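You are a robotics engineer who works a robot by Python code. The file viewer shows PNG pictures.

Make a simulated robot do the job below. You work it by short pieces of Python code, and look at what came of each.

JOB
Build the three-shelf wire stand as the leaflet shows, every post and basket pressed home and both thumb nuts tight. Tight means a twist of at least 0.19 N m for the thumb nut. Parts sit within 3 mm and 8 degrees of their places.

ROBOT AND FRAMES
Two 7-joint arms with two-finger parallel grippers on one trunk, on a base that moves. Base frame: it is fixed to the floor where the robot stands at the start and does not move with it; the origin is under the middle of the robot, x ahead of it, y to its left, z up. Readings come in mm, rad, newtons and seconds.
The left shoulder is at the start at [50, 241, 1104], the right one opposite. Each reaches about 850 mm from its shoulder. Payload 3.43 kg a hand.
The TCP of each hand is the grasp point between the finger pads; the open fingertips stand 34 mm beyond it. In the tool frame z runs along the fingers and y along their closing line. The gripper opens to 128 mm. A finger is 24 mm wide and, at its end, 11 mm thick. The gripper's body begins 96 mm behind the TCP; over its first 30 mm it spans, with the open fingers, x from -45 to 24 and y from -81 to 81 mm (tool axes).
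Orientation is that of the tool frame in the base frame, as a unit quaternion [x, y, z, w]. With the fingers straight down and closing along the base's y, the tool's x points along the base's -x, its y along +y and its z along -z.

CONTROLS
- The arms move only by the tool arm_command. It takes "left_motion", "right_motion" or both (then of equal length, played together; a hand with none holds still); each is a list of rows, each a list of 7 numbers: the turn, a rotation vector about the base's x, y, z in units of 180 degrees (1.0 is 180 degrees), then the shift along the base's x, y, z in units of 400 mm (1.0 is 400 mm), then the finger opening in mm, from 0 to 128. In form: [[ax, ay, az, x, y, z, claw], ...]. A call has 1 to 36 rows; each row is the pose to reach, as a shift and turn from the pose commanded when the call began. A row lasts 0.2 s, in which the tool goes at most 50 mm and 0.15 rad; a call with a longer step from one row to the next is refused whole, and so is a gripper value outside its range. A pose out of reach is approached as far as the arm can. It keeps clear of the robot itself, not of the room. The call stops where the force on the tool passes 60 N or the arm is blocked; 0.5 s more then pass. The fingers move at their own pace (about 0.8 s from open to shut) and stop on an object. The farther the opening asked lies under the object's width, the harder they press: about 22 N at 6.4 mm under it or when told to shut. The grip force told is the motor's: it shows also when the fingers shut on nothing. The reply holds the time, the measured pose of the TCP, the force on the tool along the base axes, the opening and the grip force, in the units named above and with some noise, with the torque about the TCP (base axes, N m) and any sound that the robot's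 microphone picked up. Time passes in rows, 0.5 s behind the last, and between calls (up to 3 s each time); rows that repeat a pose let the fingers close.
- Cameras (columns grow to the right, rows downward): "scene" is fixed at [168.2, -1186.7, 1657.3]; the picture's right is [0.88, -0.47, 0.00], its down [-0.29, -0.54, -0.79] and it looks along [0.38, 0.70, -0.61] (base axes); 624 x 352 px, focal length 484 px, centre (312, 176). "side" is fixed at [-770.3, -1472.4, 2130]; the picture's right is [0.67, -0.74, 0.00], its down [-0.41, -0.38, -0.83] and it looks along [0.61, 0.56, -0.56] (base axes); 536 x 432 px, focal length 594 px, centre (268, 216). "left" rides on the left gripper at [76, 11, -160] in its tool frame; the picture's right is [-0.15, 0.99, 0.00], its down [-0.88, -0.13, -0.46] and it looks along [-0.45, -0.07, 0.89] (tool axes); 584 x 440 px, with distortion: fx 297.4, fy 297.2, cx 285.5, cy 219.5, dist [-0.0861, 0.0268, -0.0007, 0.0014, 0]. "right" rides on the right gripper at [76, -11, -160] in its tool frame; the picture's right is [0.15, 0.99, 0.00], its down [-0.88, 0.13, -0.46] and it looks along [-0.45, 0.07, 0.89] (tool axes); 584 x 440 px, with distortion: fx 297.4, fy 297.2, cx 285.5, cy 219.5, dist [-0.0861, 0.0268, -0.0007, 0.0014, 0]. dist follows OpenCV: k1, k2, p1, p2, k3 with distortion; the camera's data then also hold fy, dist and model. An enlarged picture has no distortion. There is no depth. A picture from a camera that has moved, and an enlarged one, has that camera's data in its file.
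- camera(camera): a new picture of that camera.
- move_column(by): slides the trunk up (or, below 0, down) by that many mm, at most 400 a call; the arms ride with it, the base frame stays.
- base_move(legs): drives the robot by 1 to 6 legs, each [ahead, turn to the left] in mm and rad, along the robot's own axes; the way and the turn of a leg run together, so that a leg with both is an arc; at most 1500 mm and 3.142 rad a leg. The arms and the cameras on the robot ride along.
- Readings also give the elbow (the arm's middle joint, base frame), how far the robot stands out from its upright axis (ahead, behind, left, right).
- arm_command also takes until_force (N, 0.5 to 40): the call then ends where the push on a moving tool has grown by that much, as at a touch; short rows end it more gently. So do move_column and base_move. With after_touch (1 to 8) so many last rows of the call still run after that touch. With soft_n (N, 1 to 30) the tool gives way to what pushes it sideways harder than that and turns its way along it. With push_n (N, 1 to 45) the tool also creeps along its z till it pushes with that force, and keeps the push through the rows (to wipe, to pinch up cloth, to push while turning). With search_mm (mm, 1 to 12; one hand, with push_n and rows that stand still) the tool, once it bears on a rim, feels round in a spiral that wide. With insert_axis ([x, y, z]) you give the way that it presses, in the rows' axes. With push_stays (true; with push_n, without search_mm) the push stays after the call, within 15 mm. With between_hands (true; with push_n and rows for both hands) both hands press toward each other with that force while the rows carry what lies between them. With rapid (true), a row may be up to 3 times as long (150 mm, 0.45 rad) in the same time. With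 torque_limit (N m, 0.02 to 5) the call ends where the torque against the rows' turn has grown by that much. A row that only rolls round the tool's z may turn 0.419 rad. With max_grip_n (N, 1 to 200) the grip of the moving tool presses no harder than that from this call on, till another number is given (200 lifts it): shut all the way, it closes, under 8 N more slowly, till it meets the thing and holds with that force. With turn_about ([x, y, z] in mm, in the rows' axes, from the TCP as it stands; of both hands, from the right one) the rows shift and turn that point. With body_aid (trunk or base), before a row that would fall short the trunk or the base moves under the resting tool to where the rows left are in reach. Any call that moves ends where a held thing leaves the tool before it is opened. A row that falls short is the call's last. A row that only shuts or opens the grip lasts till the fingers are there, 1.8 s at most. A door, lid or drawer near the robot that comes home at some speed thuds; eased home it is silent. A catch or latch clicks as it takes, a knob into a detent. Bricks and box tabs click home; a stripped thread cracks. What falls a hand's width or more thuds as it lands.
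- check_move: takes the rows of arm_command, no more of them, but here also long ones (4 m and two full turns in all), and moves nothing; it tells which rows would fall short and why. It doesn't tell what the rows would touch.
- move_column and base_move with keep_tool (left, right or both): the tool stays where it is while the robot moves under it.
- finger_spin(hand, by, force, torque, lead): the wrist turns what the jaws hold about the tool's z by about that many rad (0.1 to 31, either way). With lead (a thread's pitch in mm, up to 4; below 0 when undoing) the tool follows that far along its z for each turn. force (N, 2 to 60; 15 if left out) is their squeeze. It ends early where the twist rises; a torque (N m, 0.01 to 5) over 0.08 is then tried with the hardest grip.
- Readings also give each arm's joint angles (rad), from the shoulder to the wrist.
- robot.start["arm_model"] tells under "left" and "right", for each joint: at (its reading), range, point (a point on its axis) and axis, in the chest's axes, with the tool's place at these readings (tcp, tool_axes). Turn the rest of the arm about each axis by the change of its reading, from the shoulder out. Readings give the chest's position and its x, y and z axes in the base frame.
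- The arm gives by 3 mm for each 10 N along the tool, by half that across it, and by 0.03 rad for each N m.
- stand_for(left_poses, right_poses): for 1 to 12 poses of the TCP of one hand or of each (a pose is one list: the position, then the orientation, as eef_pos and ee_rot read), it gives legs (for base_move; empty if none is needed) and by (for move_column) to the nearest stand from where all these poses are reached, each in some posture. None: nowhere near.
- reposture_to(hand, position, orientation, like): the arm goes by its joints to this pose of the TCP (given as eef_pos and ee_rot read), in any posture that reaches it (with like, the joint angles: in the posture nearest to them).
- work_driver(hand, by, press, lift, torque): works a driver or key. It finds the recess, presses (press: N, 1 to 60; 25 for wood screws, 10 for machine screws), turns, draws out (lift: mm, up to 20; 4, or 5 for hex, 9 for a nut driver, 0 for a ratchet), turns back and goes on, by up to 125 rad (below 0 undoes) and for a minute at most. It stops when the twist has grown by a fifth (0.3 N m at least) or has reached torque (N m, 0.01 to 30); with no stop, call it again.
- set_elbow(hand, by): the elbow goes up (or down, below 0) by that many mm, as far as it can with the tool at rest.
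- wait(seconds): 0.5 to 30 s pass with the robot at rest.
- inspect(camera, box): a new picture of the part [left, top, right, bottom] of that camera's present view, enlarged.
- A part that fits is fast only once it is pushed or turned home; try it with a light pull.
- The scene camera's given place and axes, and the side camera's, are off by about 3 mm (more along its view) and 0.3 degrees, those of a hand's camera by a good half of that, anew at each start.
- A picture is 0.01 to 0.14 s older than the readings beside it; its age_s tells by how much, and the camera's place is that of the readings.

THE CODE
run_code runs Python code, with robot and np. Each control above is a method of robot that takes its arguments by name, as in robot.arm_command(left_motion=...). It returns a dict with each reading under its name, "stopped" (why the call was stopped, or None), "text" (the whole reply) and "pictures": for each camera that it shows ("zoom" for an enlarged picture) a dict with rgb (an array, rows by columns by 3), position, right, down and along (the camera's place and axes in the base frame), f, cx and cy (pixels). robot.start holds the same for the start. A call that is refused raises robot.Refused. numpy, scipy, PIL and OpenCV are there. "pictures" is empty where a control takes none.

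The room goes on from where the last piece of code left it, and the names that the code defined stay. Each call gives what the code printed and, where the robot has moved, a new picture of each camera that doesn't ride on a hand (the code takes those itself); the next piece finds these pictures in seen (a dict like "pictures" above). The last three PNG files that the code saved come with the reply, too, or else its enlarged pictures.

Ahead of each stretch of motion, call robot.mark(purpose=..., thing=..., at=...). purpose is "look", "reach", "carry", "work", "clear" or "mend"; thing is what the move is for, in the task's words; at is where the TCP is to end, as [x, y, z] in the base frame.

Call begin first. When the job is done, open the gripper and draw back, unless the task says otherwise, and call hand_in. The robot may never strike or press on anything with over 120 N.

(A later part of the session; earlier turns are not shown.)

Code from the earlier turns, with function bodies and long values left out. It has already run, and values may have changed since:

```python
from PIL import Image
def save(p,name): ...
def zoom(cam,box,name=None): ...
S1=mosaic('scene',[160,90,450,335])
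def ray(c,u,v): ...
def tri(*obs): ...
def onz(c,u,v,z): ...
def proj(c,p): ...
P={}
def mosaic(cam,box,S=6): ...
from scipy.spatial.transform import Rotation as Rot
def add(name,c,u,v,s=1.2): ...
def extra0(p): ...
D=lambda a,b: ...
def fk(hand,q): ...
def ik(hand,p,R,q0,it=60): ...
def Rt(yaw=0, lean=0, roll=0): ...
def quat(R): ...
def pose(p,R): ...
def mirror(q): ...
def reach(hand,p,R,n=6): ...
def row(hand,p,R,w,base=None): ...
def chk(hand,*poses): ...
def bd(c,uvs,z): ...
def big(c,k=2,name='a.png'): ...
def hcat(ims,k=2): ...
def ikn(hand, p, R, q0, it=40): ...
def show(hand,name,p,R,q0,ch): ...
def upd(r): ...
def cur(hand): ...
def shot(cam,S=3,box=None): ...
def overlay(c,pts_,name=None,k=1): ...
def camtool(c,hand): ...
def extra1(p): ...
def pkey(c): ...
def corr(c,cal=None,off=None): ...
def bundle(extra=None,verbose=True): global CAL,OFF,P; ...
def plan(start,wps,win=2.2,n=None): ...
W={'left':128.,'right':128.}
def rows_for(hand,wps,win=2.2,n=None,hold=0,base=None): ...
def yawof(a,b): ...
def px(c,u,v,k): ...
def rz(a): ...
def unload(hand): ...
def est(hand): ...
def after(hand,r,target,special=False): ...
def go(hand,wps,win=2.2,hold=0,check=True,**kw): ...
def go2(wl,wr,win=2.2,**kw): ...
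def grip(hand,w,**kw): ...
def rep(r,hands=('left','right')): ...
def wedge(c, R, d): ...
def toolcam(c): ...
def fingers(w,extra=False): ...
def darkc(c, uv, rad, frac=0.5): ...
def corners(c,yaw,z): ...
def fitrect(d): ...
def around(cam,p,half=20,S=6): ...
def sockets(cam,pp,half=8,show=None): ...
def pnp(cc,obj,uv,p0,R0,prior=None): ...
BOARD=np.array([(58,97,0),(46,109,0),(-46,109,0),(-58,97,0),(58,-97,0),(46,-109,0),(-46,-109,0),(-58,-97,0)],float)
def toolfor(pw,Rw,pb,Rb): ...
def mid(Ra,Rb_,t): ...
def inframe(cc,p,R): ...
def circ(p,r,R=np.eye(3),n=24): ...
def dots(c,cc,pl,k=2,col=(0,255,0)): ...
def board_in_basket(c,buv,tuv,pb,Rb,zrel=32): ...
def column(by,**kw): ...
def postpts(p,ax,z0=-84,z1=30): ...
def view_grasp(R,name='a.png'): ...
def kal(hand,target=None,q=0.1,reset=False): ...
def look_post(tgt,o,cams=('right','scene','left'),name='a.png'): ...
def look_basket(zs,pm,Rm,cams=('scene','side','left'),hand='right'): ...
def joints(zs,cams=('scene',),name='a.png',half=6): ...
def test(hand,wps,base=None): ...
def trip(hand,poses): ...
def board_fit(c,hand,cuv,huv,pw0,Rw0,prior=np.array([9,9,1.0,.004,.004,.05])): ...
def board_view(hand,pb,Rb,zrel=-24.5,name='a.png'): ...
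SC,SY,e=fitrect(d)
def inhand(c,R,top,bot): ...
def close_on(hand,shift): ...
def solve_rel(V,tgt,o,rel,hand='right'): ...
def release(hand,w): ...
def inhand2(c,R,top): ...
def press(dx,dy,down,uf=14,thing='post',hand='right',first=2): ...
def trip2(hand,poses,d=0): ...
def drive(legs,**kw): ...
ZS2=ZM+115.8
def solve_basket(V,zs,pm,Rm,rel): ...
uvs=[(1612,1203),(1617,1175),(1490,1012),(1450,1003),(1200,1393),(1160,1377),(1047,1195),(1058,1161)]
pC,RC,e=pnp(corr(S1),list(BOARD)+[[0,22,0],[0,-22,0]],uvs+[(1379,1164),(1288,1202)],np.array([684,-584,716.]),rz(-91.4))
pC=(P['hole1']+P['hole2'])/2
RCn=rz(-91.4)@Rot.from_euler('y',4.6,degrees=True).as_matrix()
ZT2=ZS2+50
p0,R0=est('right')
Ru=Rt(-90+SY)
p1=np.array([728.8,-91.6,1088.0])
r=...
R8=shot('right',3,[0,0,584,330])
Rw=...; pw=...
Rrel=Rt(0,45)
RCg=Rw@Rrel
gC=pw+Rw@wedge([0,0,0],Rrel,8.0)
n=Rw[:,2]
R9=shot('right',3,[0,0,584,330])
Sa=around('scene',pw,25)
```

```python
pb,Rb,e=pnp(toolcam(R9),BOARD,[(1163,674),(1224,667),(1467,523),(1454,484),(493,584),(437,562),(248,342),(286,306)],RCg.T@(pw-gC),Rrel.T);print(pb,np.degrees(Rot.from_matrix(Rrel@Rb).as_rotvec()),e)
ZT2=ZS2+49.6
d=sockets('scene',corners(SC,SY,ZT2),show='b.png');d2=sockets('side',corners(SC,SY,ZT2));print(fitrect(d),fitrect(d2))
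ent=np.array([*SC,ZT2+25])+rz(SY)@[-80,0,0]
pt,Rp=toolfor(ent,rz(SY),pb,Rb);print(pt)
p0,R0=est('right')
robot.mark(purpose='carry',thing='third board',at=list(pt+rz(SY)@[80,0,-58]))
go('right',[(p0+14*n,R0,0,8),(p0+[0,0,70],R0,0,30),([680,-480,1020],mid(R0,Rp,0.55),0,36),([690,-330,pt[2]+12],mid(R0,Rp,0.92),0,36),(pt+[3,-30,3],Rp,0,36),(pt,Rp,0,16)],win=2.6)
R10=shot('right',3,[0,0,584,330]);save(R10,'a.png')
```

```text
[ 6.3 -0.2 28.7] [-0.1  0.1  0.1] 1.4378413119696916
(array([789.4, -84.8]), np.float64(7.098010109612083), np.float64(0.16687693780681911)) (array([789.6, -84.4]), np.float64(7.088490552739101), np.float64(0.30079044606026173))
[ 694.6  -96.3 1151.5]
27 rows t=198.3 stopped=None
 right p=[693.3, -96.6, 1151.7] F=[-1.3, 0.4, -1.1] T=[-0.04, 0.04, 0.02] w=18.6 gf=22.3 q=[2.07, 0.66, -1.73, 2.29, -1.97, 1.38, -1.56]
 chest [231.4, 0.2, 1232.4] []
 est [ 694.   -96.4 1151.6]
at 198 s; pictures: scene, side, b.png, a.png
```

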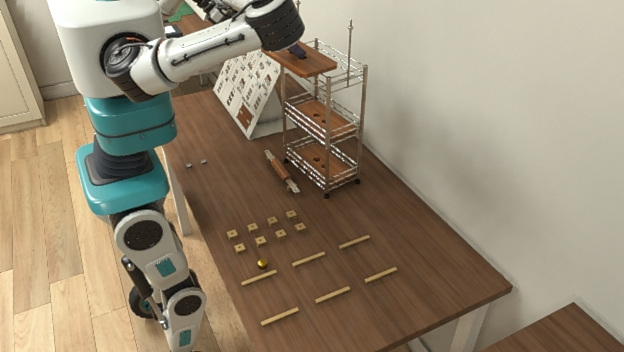

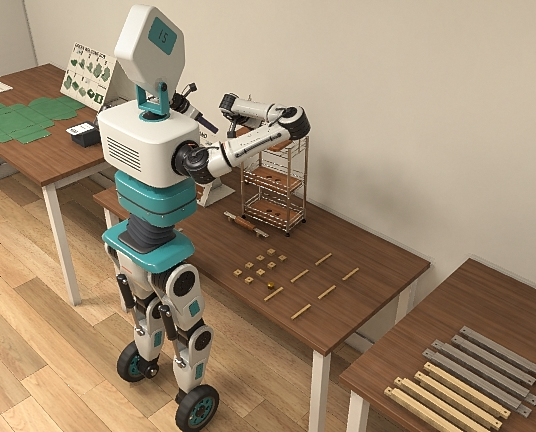

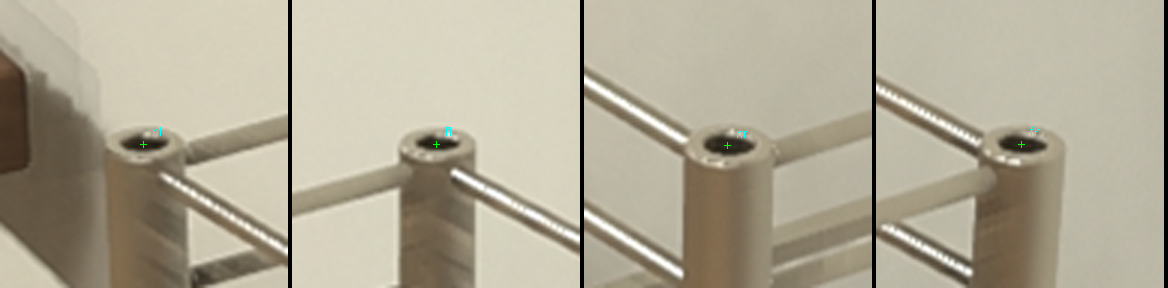

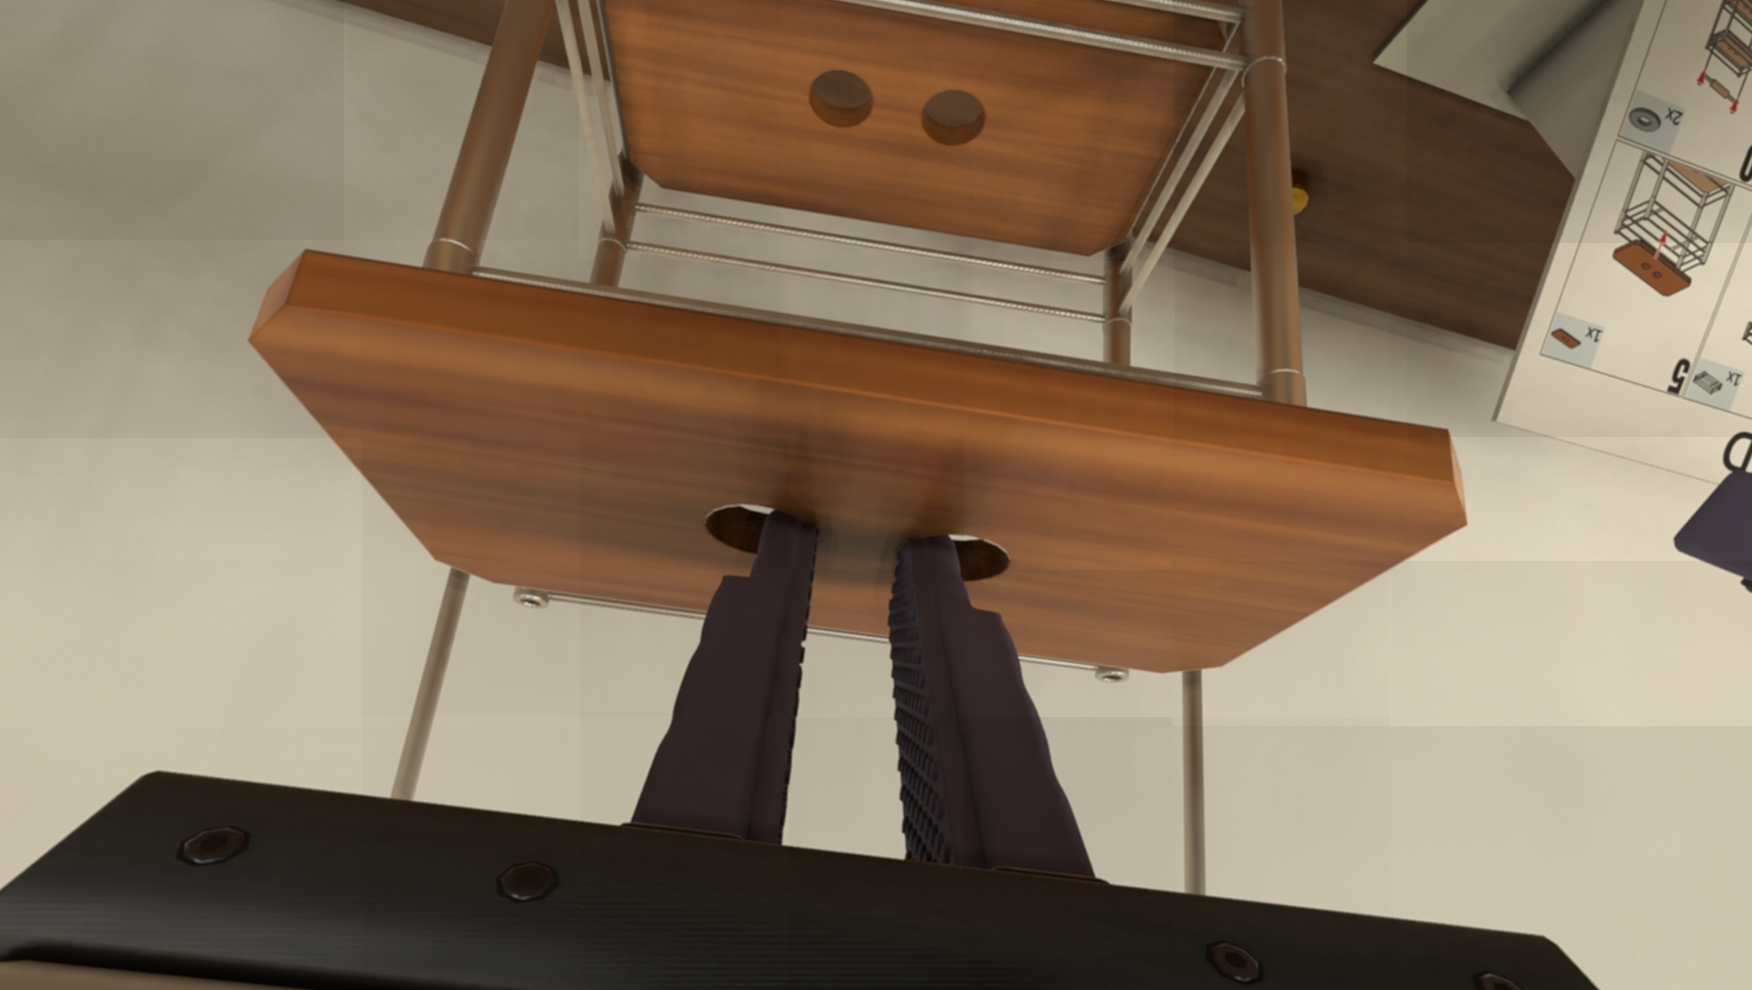

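```python
pb,Rb,e=pnp(toolcam(R10),BOARD,[(1163,673),(1224,666),(1466,523),(1453,483),(493,583),(437,561),(249,341),(286,305)],pb,Rb);print(pb,e)
bc=inframe(toolcam(R10),pb,Rb);camp=bc['position']-[80,0,-25]
def front(n,z):
    p=corners((0,0),0,z)[n];d=camp-p;d[2]=0;return p+6.1*d/np.linalg.norm(d)
obj=[corners((0,0),0,0)['fr'],corners((0,0),0,0)['fl'],front('nr',-49.8),front('nl',-49.8),front('nl',-165.5),front('fr',-165.5),front('fl',-165.5)]
uv=[(531,599.5),(1112,676),(455,240),(1286,370),(1266,58),(613,239),(1119,319)]
ps,Rs,e=pnp(bc,obj,uv,np.array([80,0,-25.]),np.eye(3),prior=np.array([9,9,9,.006,.006,.02]));print(ps,np.round(np.degrees(Rot.from_matrix(Rs).as_rotvec()),2).tolist(),e)
pw=est('right')[0]+est('right')[1]@pb;Rw=est('right')[1]@Rb
Sa=around('scene',np.array([750,-150,ZT2+10]),45)
ov={'b%d'%i:pw+Rw@b for i,b in enumerate(BOARD)};ov.update(corners(SC,SY,ZT2));overlay(Sa,ov,'b.png',2)
print(rz(-SY)@(np.array([789.5,-84.6,ZT2])-pw))
```

```text
[ 6.4 -0.3 28.9] 1.7360811564803953
[ 78.3   0.4 -24.3] [-0.13, -0.09, -0.04] 2.633236490195941
[ 80.3   0.1 -24.8]
at 198 s; pictures: b.png
```

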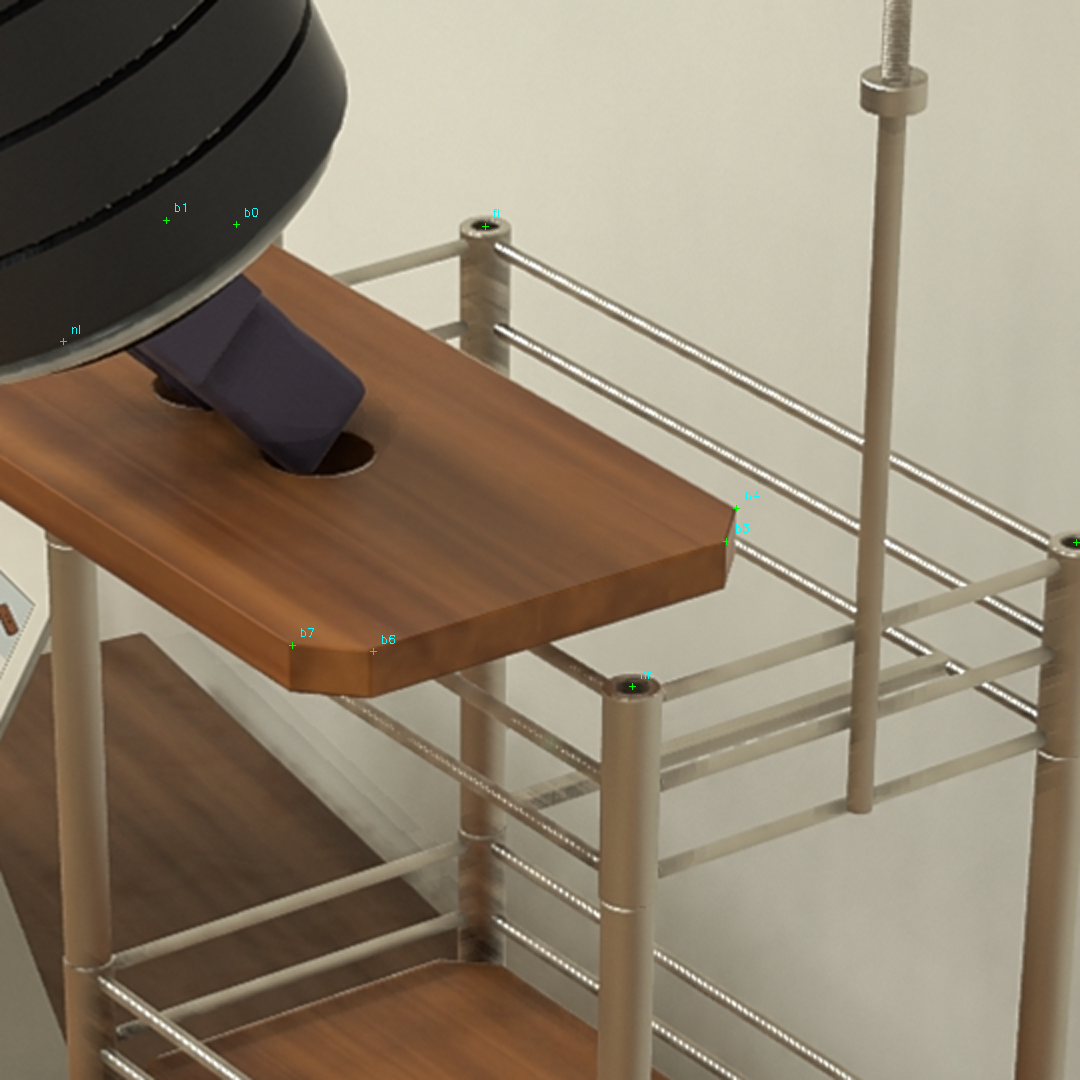

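```python
SC,SY=np.array([789.5,-84.6]),7.1
p0,R0=est('right');p1=p0+rz(SY)@[79.6,0.1,-5]
go('right',[(p1,R0,0,16)],win=2)
R11=shot('right',3,[0,0,584,330]);save(R11,'a.png')
pw=est('right')[0]+est('right')[1]@pb;Rw=est('right')[1]@Rb
Sa=around('scene',np.array([800,-150,ZT2+10]),40)
ov={'b%d'%i:pw+Rw@b for i,b in enumerate(BOARD)};ov.update(corners(SC,SY,ZT2));overlay(Sa,ov,'b.png',2)
print(rz(-SY)@(np.array([789.5,-84.6,ZT2])-pw))
La=around('left',np.array([770,10,ZT2+10]),110,3);overlay(La,ov,'c.png',1.5)
```

```text
7 rows t=200.1 stopped=None
 right p=[771.7, -86.7, 1146.4] F=[0.4, -0.3, -1.1] T=[0.0, 0.01, 0.04] w=18.6 gf=21.5 q=[1.99, 0.59, -1.76, 2.01, -2.02, 1.27, -1.72]
 chest [231.4, 0.2, 1232.4] []
 est [ 772.4  -86.6 1146.5]
[  1.3   0.1 -19.7]
at 200 s; pictures: scene, side, a.png, b.png, c.png
```

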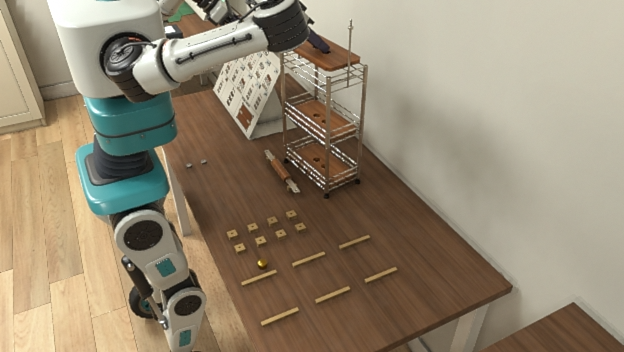

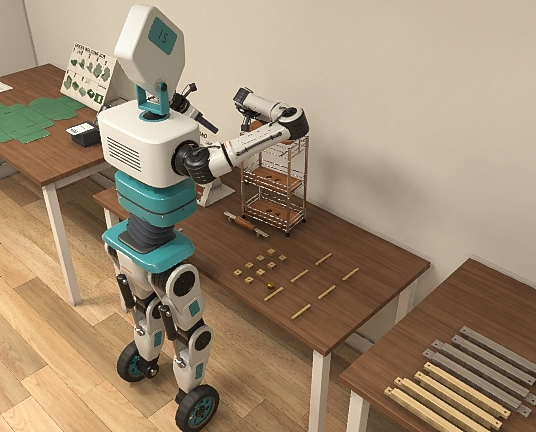

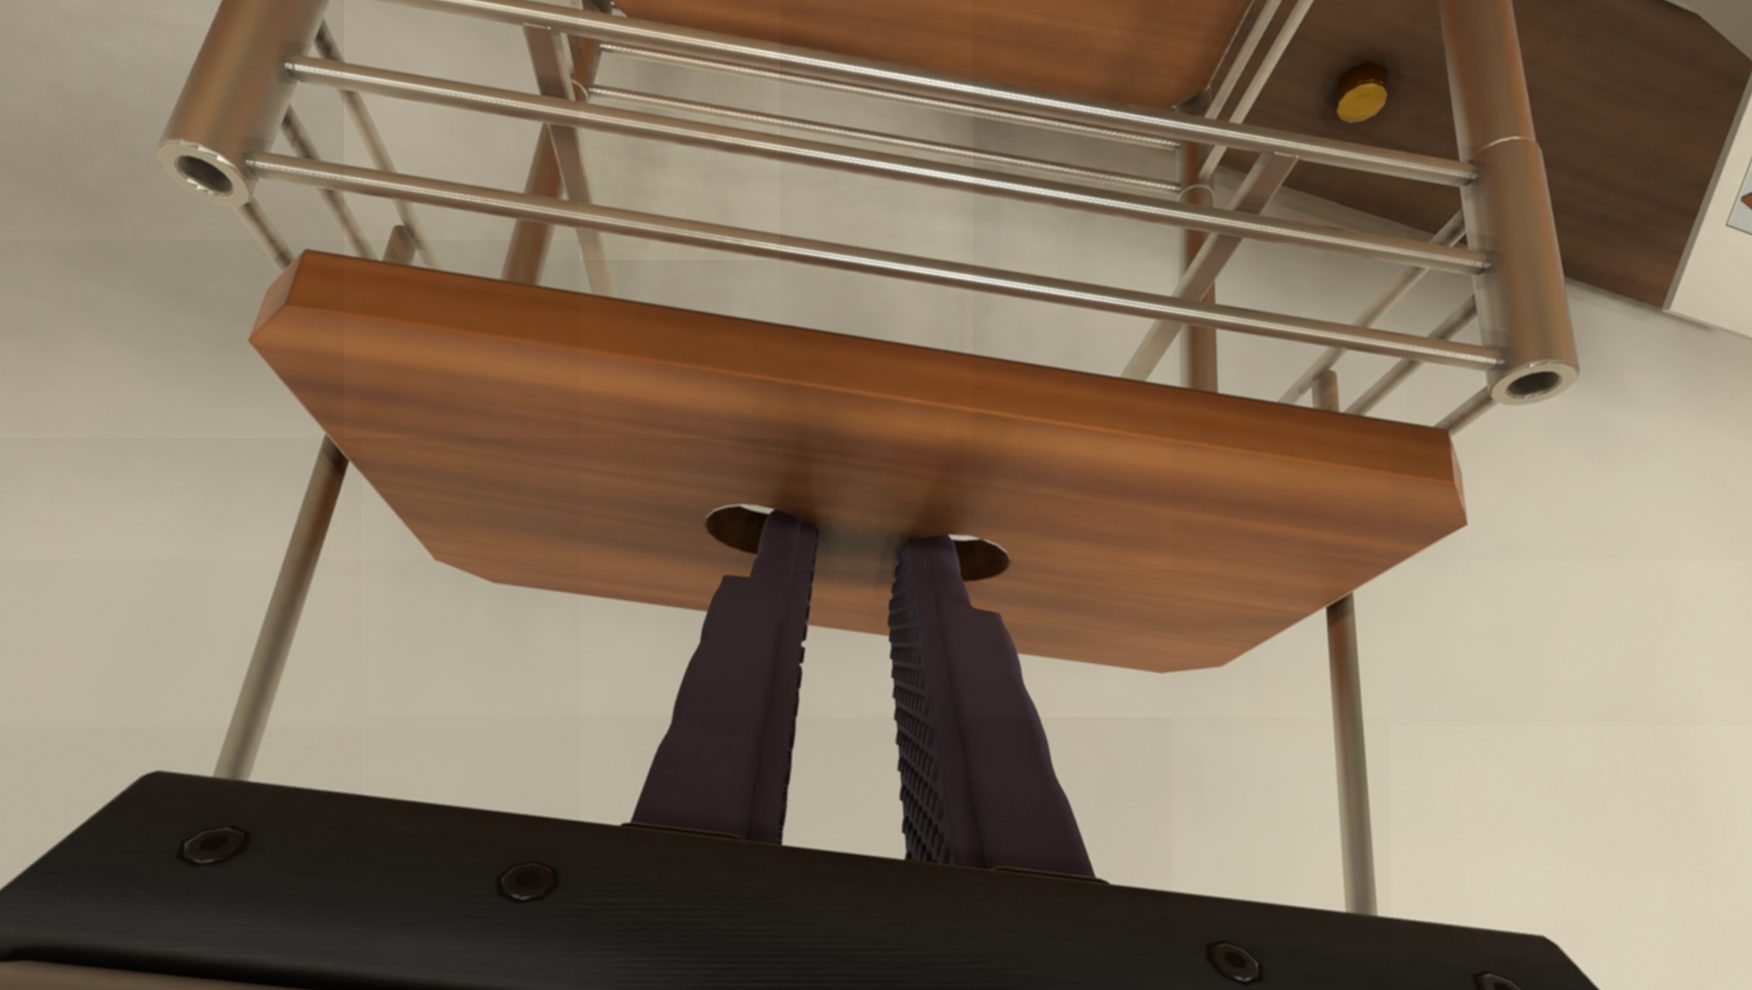

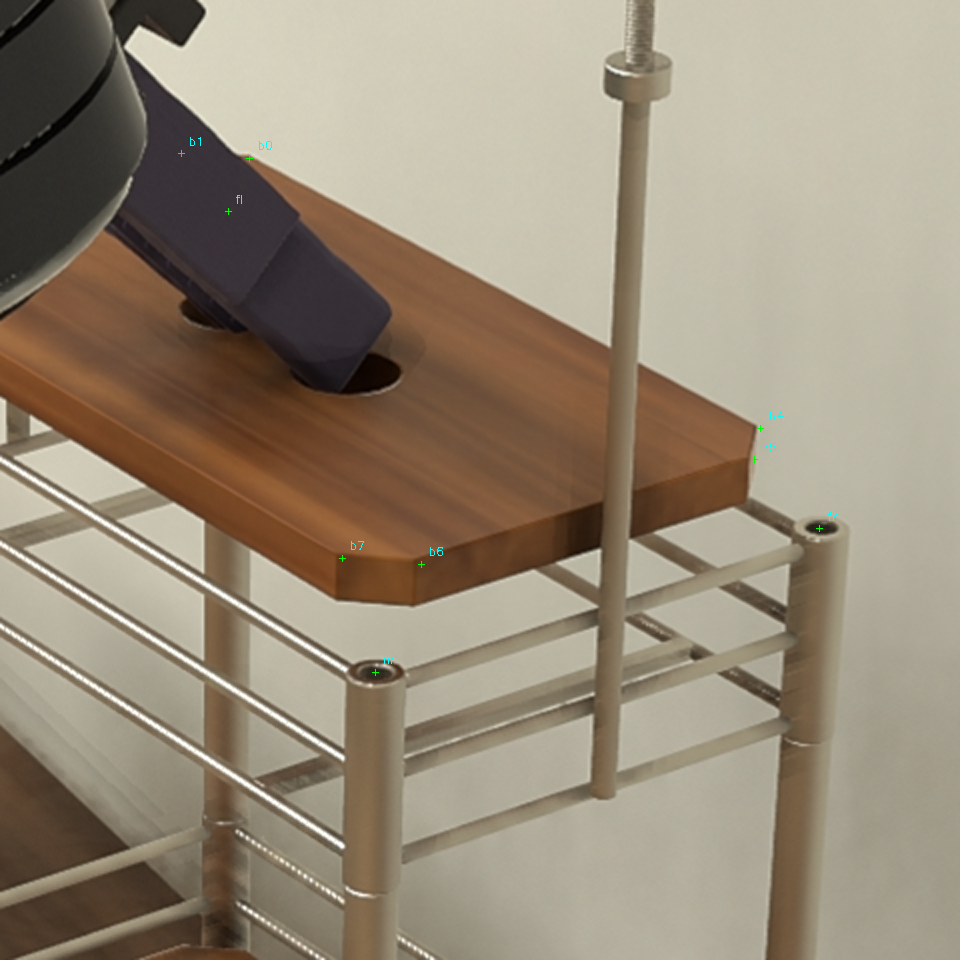

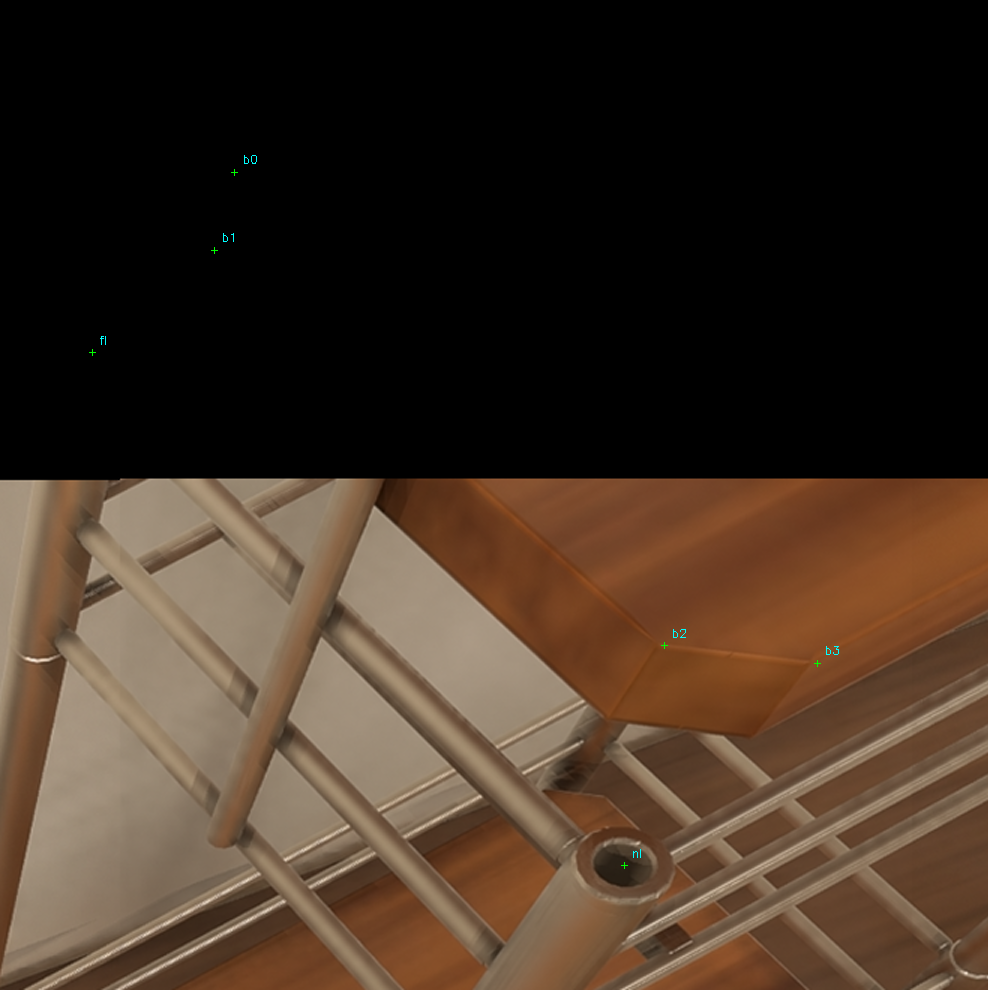

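```python
bc=inframe(toolcam(R11),pb,Rb);C0=corners((0,0),0,0)
ps,Rs,e=pnp(bc,[C0['nr'],C0['nl']],[(205,174),(1533.5,382)],np.array([0,0,-20.]),np.eye(3),prior=np.array([9,9,9,.001,.001,.003]));print(ps,np.round(np.degrees(Rot.from_matrix(Rs).as_rotvec()),2).tolist(),e)
```

```text
[  1.2  -1.1 -20.4] [-0.03, -0.0, 0.23] 0.49379119885963974
at 200 s; pictures: none, as the robot has not moved
```

```python
p0,R0=est('right');p1=p0+rz(SY)@[1.5,-1.1,0];R1=rz(0.15)@R0
go('right',[(p1-[0,0,4],R1,0,4),(p1-[0,0,54.5],R1,0,5)],win=1.2,until_force=3.5)
R12=shot('right',2,[0,0,584,330]);save(R12,'a.png')
ov={'b%d'%i:np.array([*SC,ZT2-32.3])+rz(SY)@b for i,b in enumerate(BOARD)};ov.update(corners(SC,SY,ZT2))
Sa=around('scene',np.array([800,-150,ZT2-20]),40);overlay(Sa,ov,'b.png',2)
```

```text
13 rows t=202.9 stopped=None
 right p=[774.9, -87.3, 1093.6] F=[0.8, -0.8, 0.4] T=[-0.08, 0.0, 0.0] w=18.4 gf=21.9 q=[1.9, 0.58, -1.84, 2.04, -2.17, 1.22, -1.63]
 chest [230.2, -0.2, 1233.0] []
 est [ 774.4  -87.4 1092.7]
at 203 s; pictures: scene, side, a.png, b.png
```

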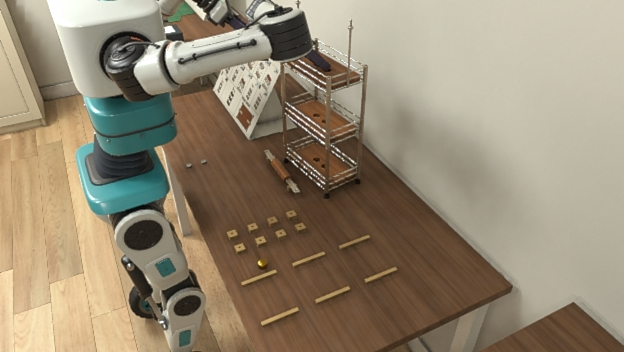

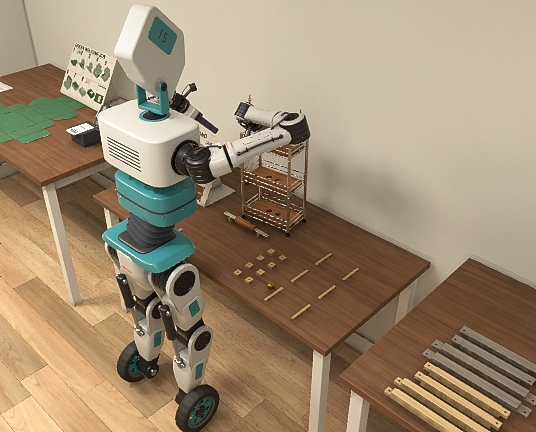

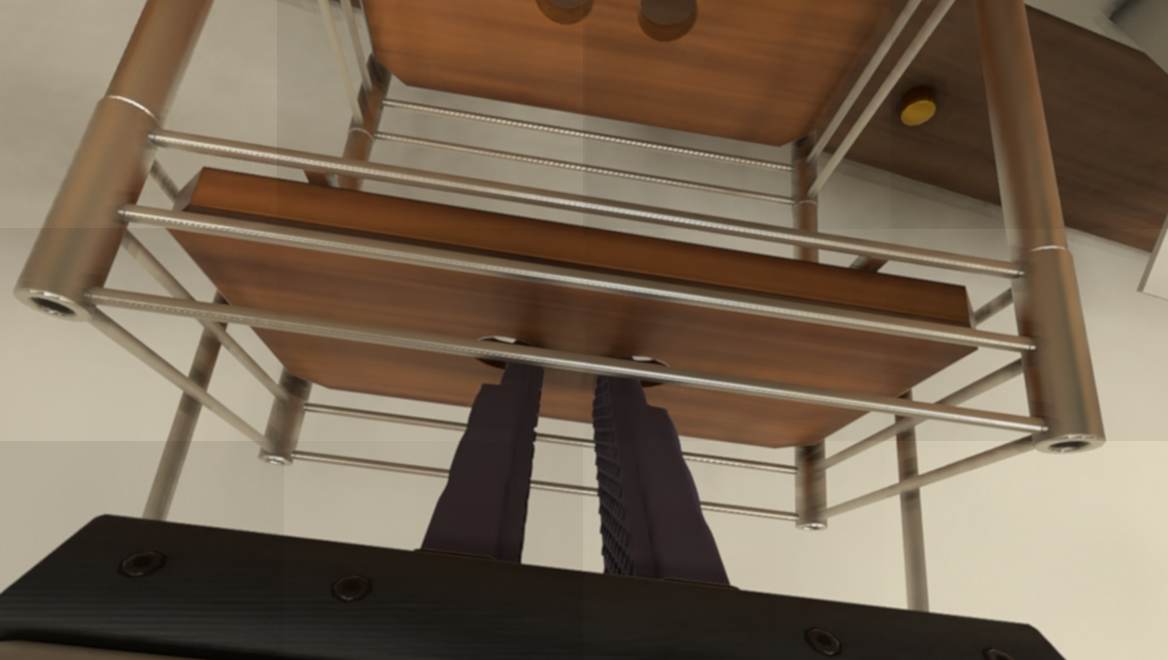

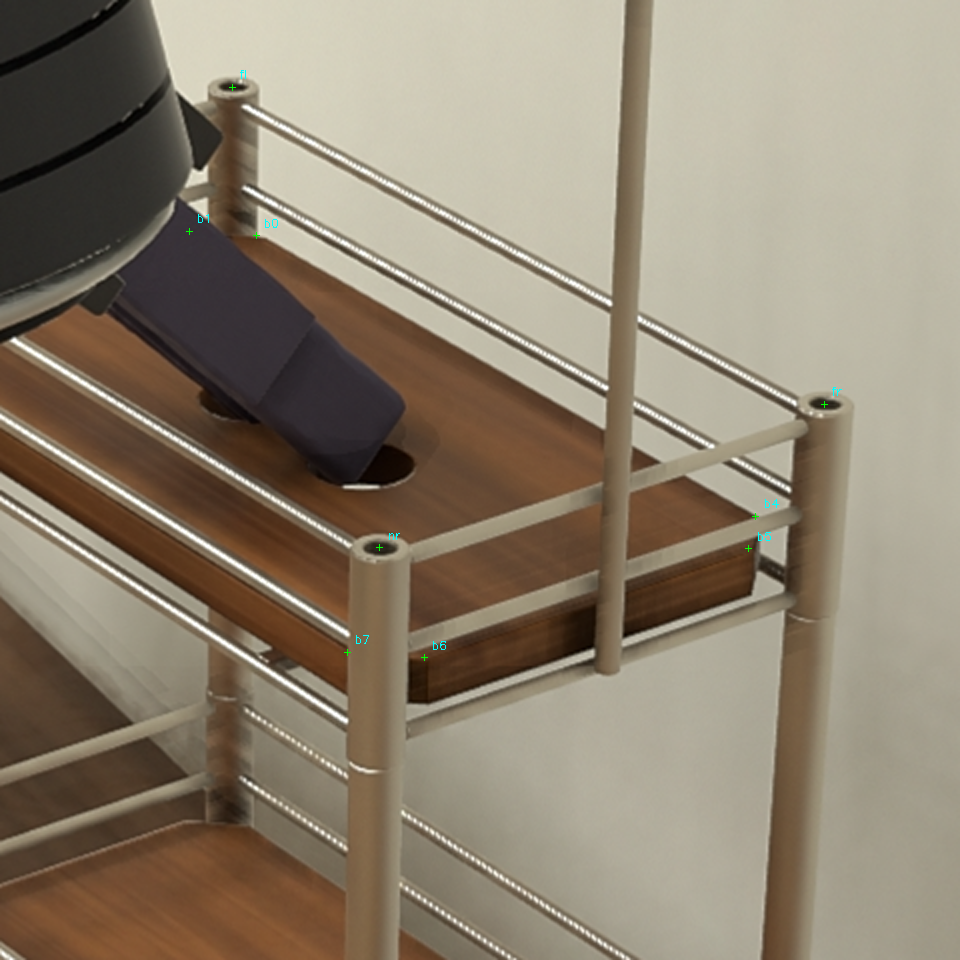

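```python
robot.mark(purpose='clear',thing='third board',at=[690,-95,1160])
release('right',32)
HC=(P['h1']+P['h2'])/2-[0,0,2];HY=yawof('h2','h1')-90;print(HC,HY)
def Rh(yaw,roll=18): return rz(yaw)@Rot.from_euler('y',-roll,degrees=True).as_matrix()@Rt(-90)
RH=Rh(HY);gH=HC+rz(HY)@[0,16,0]-27*RH[:,2];print(gH,RH[:,2])
p0,R0=est('right')
wr=[(p0+[0,0,22],R0,32,14),(p0+[-25,-3,62],R0,34,32),([660,-90,1135],mid(R0,RH,0.3),36,40),([610,-45,960],mid(R0,RH,0.85),38,45),(gH-75*RH[:,2],RH,38,45)]
RW=Rt(180);gW=np.array([*P['w2'][:2],739.5])
wl=[([600,230,1000],Rt(175,-20),30,45),([470,190,860],RW,28,45),(gW+[0,0,40],RW,28,30)]
robot.mark(purpose='reach',thing='handle',at=list(gH))
go2(wl,wr)
R13=shot('right',3,[0,0,584,330]);overlay(R13,P,'a.png')
L10=shot('left',6,[200,120,380,260]);overlay(L10,P,'b.png')
```

```text
t=203.7 stopped=None
 right p=[775.6, -87.7, 1091.3] F=[0.2, 0.7, 0.1] T=[0.0, -0.02, 0.02] w=32.5 gf=0.0 q=[1.9, 0.58, -1.84, 2.04, -2.17, 1.22, -1.63]
 chest [230.1, -0.2, 1233.0] ['left_mean force: [-0.21, 0.05, 0.08]', 'right_mean force: [0.24, -0.28, 0.32]']
[668.8 -36.9 719. ] -1.4975535651148988
[660.9 -20.6 744.7] [ 0.3 -0.  -1. ]
20 rows t=209.2 stopped=None
 left p=[419.3, 145.4, 778.1] F=[0.5, -0.4, 0.9] T=[-0.01, 0.0, -0.02] w=28.5 gf=0.0 q=[0.31, 0.76, -1.31, 2.34, 0.49, -1.66, -1.74]
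 right p=[637.1, -20.8, 814.7] F=[0.3, -0.5, -0.2] T=[0.01, 0.01, 0.0] w=37.5 gf=0.1 q=[1.29, 0.26, -1.92, 1.81, -2.28, 1.29, 0.21]
 chest [230.1, -0.2, 1233.0] []
at 209 s; pictures: scene, side, a.png, b.png
```

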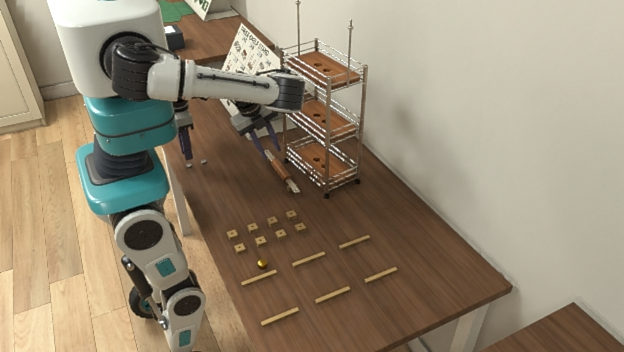

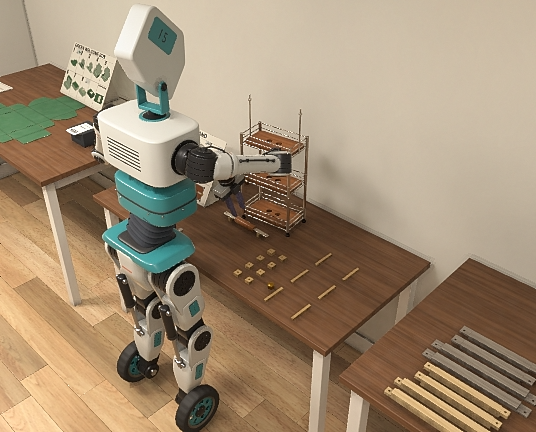

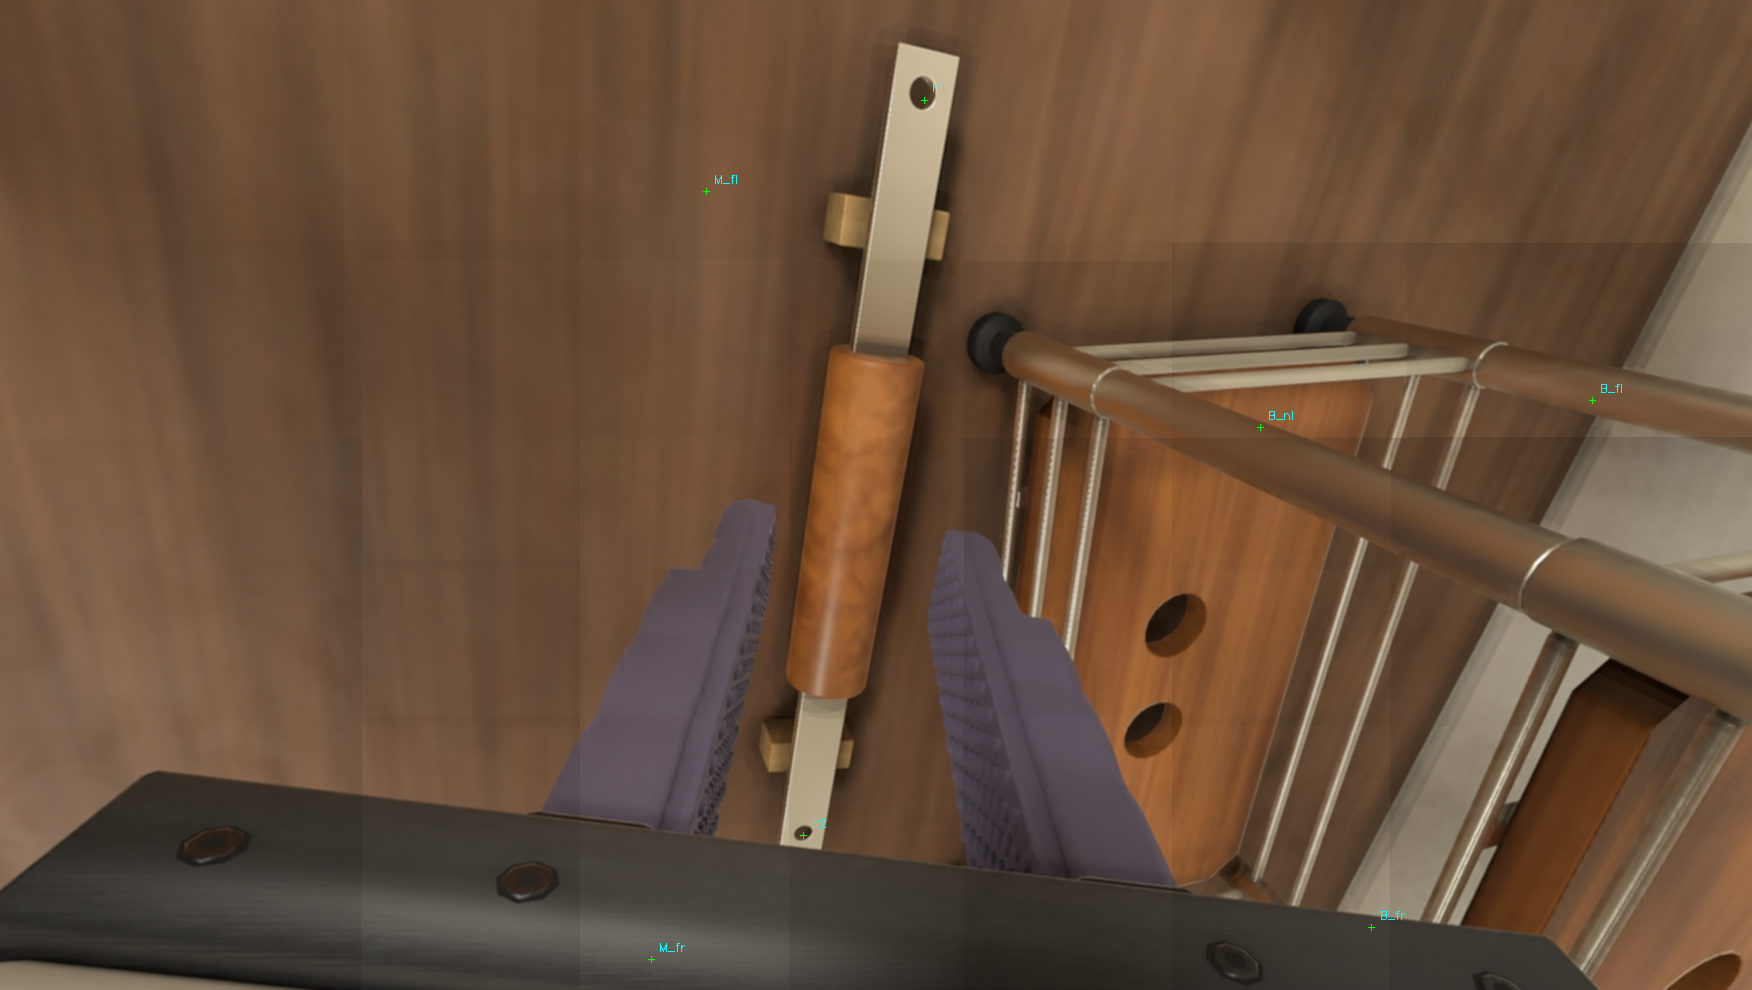

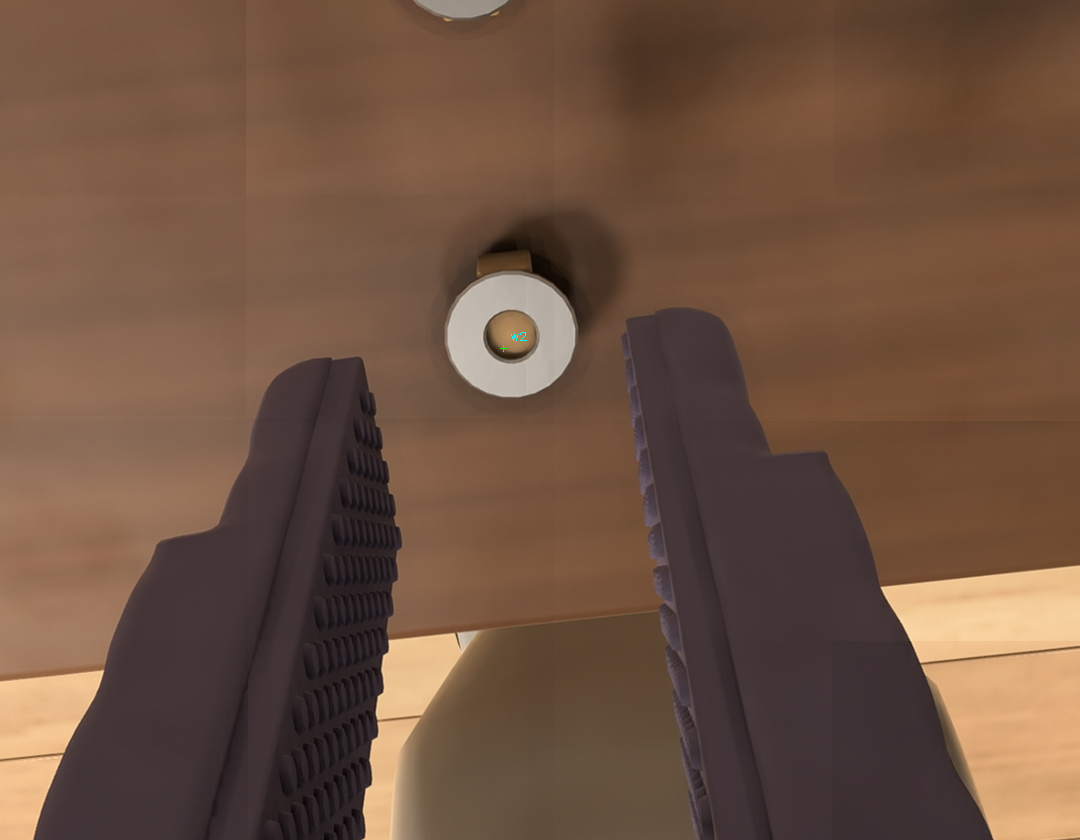

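```python
def wcam(c):
    p,R=est(c['cam']);return inframe(toolcam(c),-R.T@p,R.T)
w2=onz(wcam(L10),511,334.5,710);print('w2',w2)
h1=onz(wcam(R13),922,93,721);h2=onz(wcam(R13),803,832,721);print(h1,h2,np.linalg.norm(h1-h2))
HC=(h1+h2)/2-[0,0,2];HY=np.degrees(np.arctan2(*(h1-h2)[1::-1]))-90;print(HC,HY)
RH=Rh(HY);gH=HC+rz(HY)@[0,16,0]-26.5*RH[:,2]
gW=np.array([w2[0],w2[1],739.3])
go2([(gW+[0,0,12],RW,28,16),(gW,RW,27,7)],[(gH-15*RH[:,2],RH,37,24),(gH,RH,36,9)],win=1.8)
Sa=around('scene',w2,10);p,R=est('left');a=dots(Sa,corr(Sa),[p+R@v for v in fingers(27).values()]+circ(w2,9),5)
L11=shot('left',6,[230,130,340,240]);b=dots(L11,wcam(L11),circ(w2,9),1)
Image.fromarray(hcat([a,b],1)).save('a.png')
R14=shot('right',2,[0,0,584,330]);Image.fromarray(dots(R14,wcam(R14),circ(h1,3.5)+circ(h2,3.5),1)).save('b.png')
```

```text
w2 [418.7 144.2 710. ]
[672.   79.6 721. ] [ 665.  -152.2  721. ] 231.90950141851914
[668.5 -36.3 719. ] -1.7147349808940646
6 rows t=210.9 stopped=None
 left p=[419.7, 144.8, 740.0] F=[-0.1, -0.1, -0.2] T=[0.03, 0.02, 0.03] w=27.4 gf=0.0 q=[0.28, 0.74, -1.34, 2.22, 0.43, -1.54, -1.77]
 right p=[660.0, -19.7, 745.4] F=[0.4, -0.3, -0.6] T=[0.0, 0.01, 0.01] w=37.5 gf=0.1 q=[1.19, 0.19, -1.99, 1.56, -2.33, 1.14, 0.16]
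 chest [230.1, -0.2, 1233.0] []
at 211 s; pictures: scene, side, a.png, b.png
```

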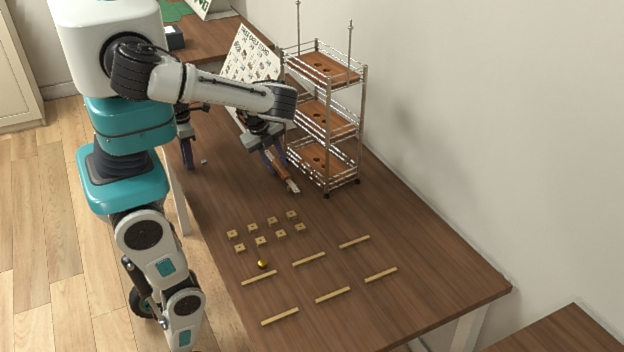

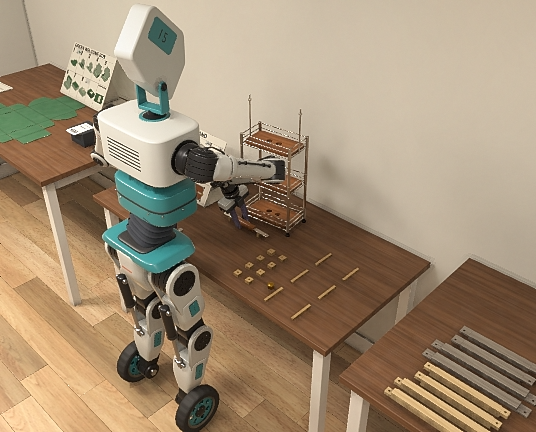

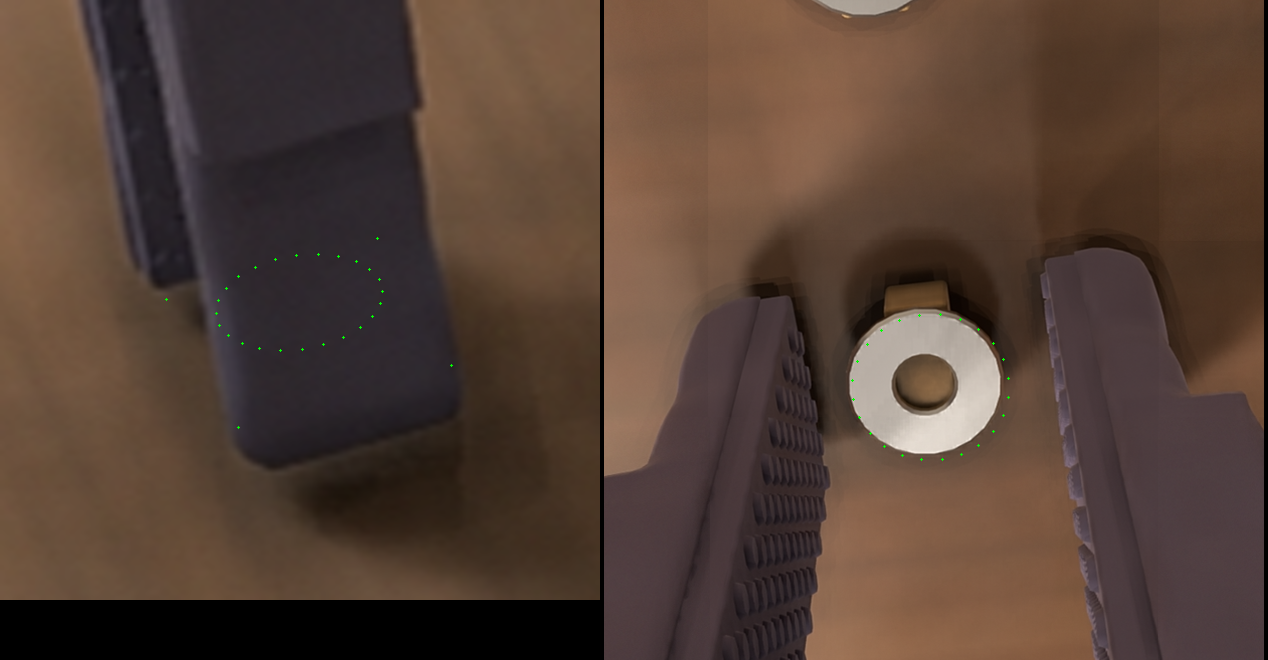

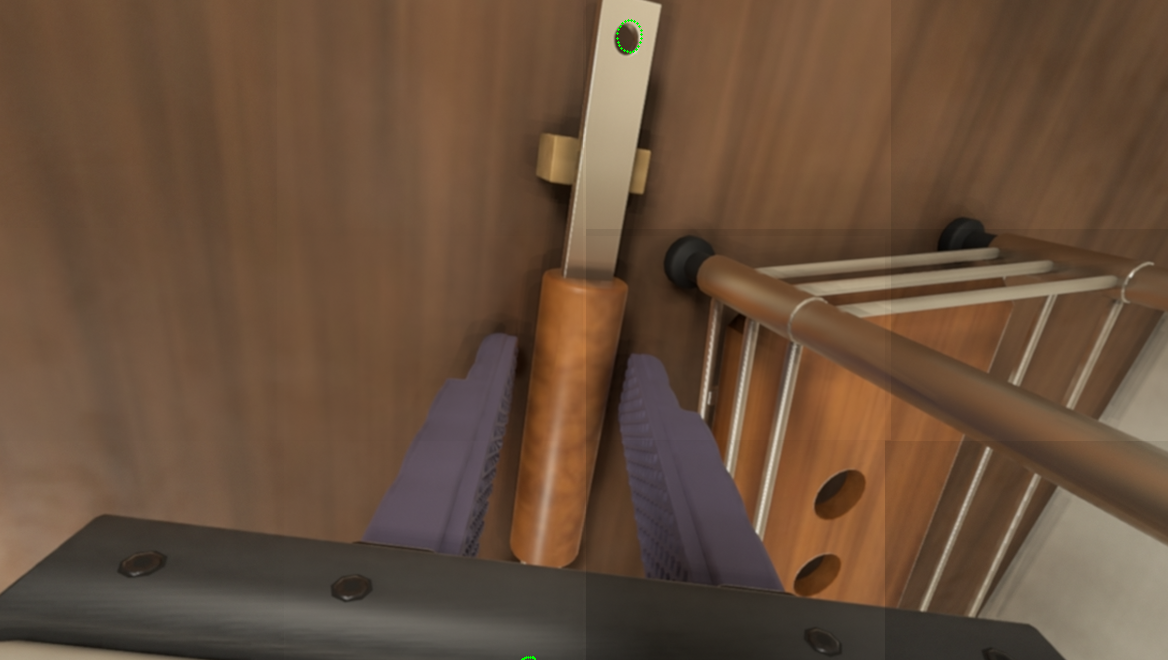

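```python
grip('left',0,max_grip_n=10)
grip('right',0)
Lg=shot('left',6,[230,130,340,240])
p0,R0=est('left')
robot.mark(purpose='carry',thing='washer 1',at=[715,170,1300])
go('left',[(p0+[0,0,14],R0,0,8),(p0+[15,5,70],R0,0,30),([560,230,960],Rt(185),0,42),([660,200,1200],Rt(190),0,42),([715,170,1300],Rt(195),0,42)])
Lh=shot('left',6,[230,130,340,240])
Image.fromarray(hcat([Lg['rgb'],Lh['rgb']],1)).save('a.png')
UP={n:np.array([*SC,ZT2+138.3])+rz(SY)@[0,s*116,0] for n,s in(('l',1),('r',-1))}
L12=shot('left',3,[0,0,584,330]);overlay(L12,{**UP,**corners(SC,SY,ZT2)},'b.png')
ims=[]
for cam in('scene','side'):
    for n in 'lr':
        c=around(cam,UP[n]-[0,0,12],12);ims.append(dots(c,corr(c),circ(UP[n],3,n=12)+circ(UP[n]-[0,0,18],7),3))
Image.fromarray(hcat(ims,1)).save('c.png')
```

```text
t=212.1 stopped=None
 left p=[419.7, 144.7, 740.1] F=[-0.3, 0.1, -0.8] T=[0.04, -0.02, 0.05] w=17.4 gf=8.7 q=[0.28, 0.74, -1.34, 2.22, 0.43, -1.54, -1.77]
 chest [230.1, -0.2, 1233.0] ['left_mean force: [-0.16, -0.05, 0.26]', 'right_mean force: [-0.02, 0.05, -0.07]']
t=212.9 stopped=None
 right p=[660.1, -19.7, 745.5] F=[0.2, -0.5, 0.3] T=[0.01, 0.05, -0.02] w=26.1 gf=21.8 q=[1.19, 0.19, -1.99, 1.56, -2.34, 1.14, 0.16]
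 chest [230.1, -0.2, 1233.0] ['left_mean force: [-0.24, 0.01, -0.18]', 'right_mean force: [-0.03, -0.2, -0.32]']
20 rows t=217.5 stopped=None
 left p=[713.9, 169.3, 1300.7] F=[0.3, 0.1, 0.6] T=[-0.02, -0.01, -0.02] w=17.4 gf=8.9 q=[2.29, 0.42, -1.78, 1.15, 2.14, -1.93, -2.11]
 chest [230.1, -0.2, 1233.0] []
 est [ 714.5  169.7 1300.3]
at 217 s; pictures: scene, side, a.png, b.png, c.png
```

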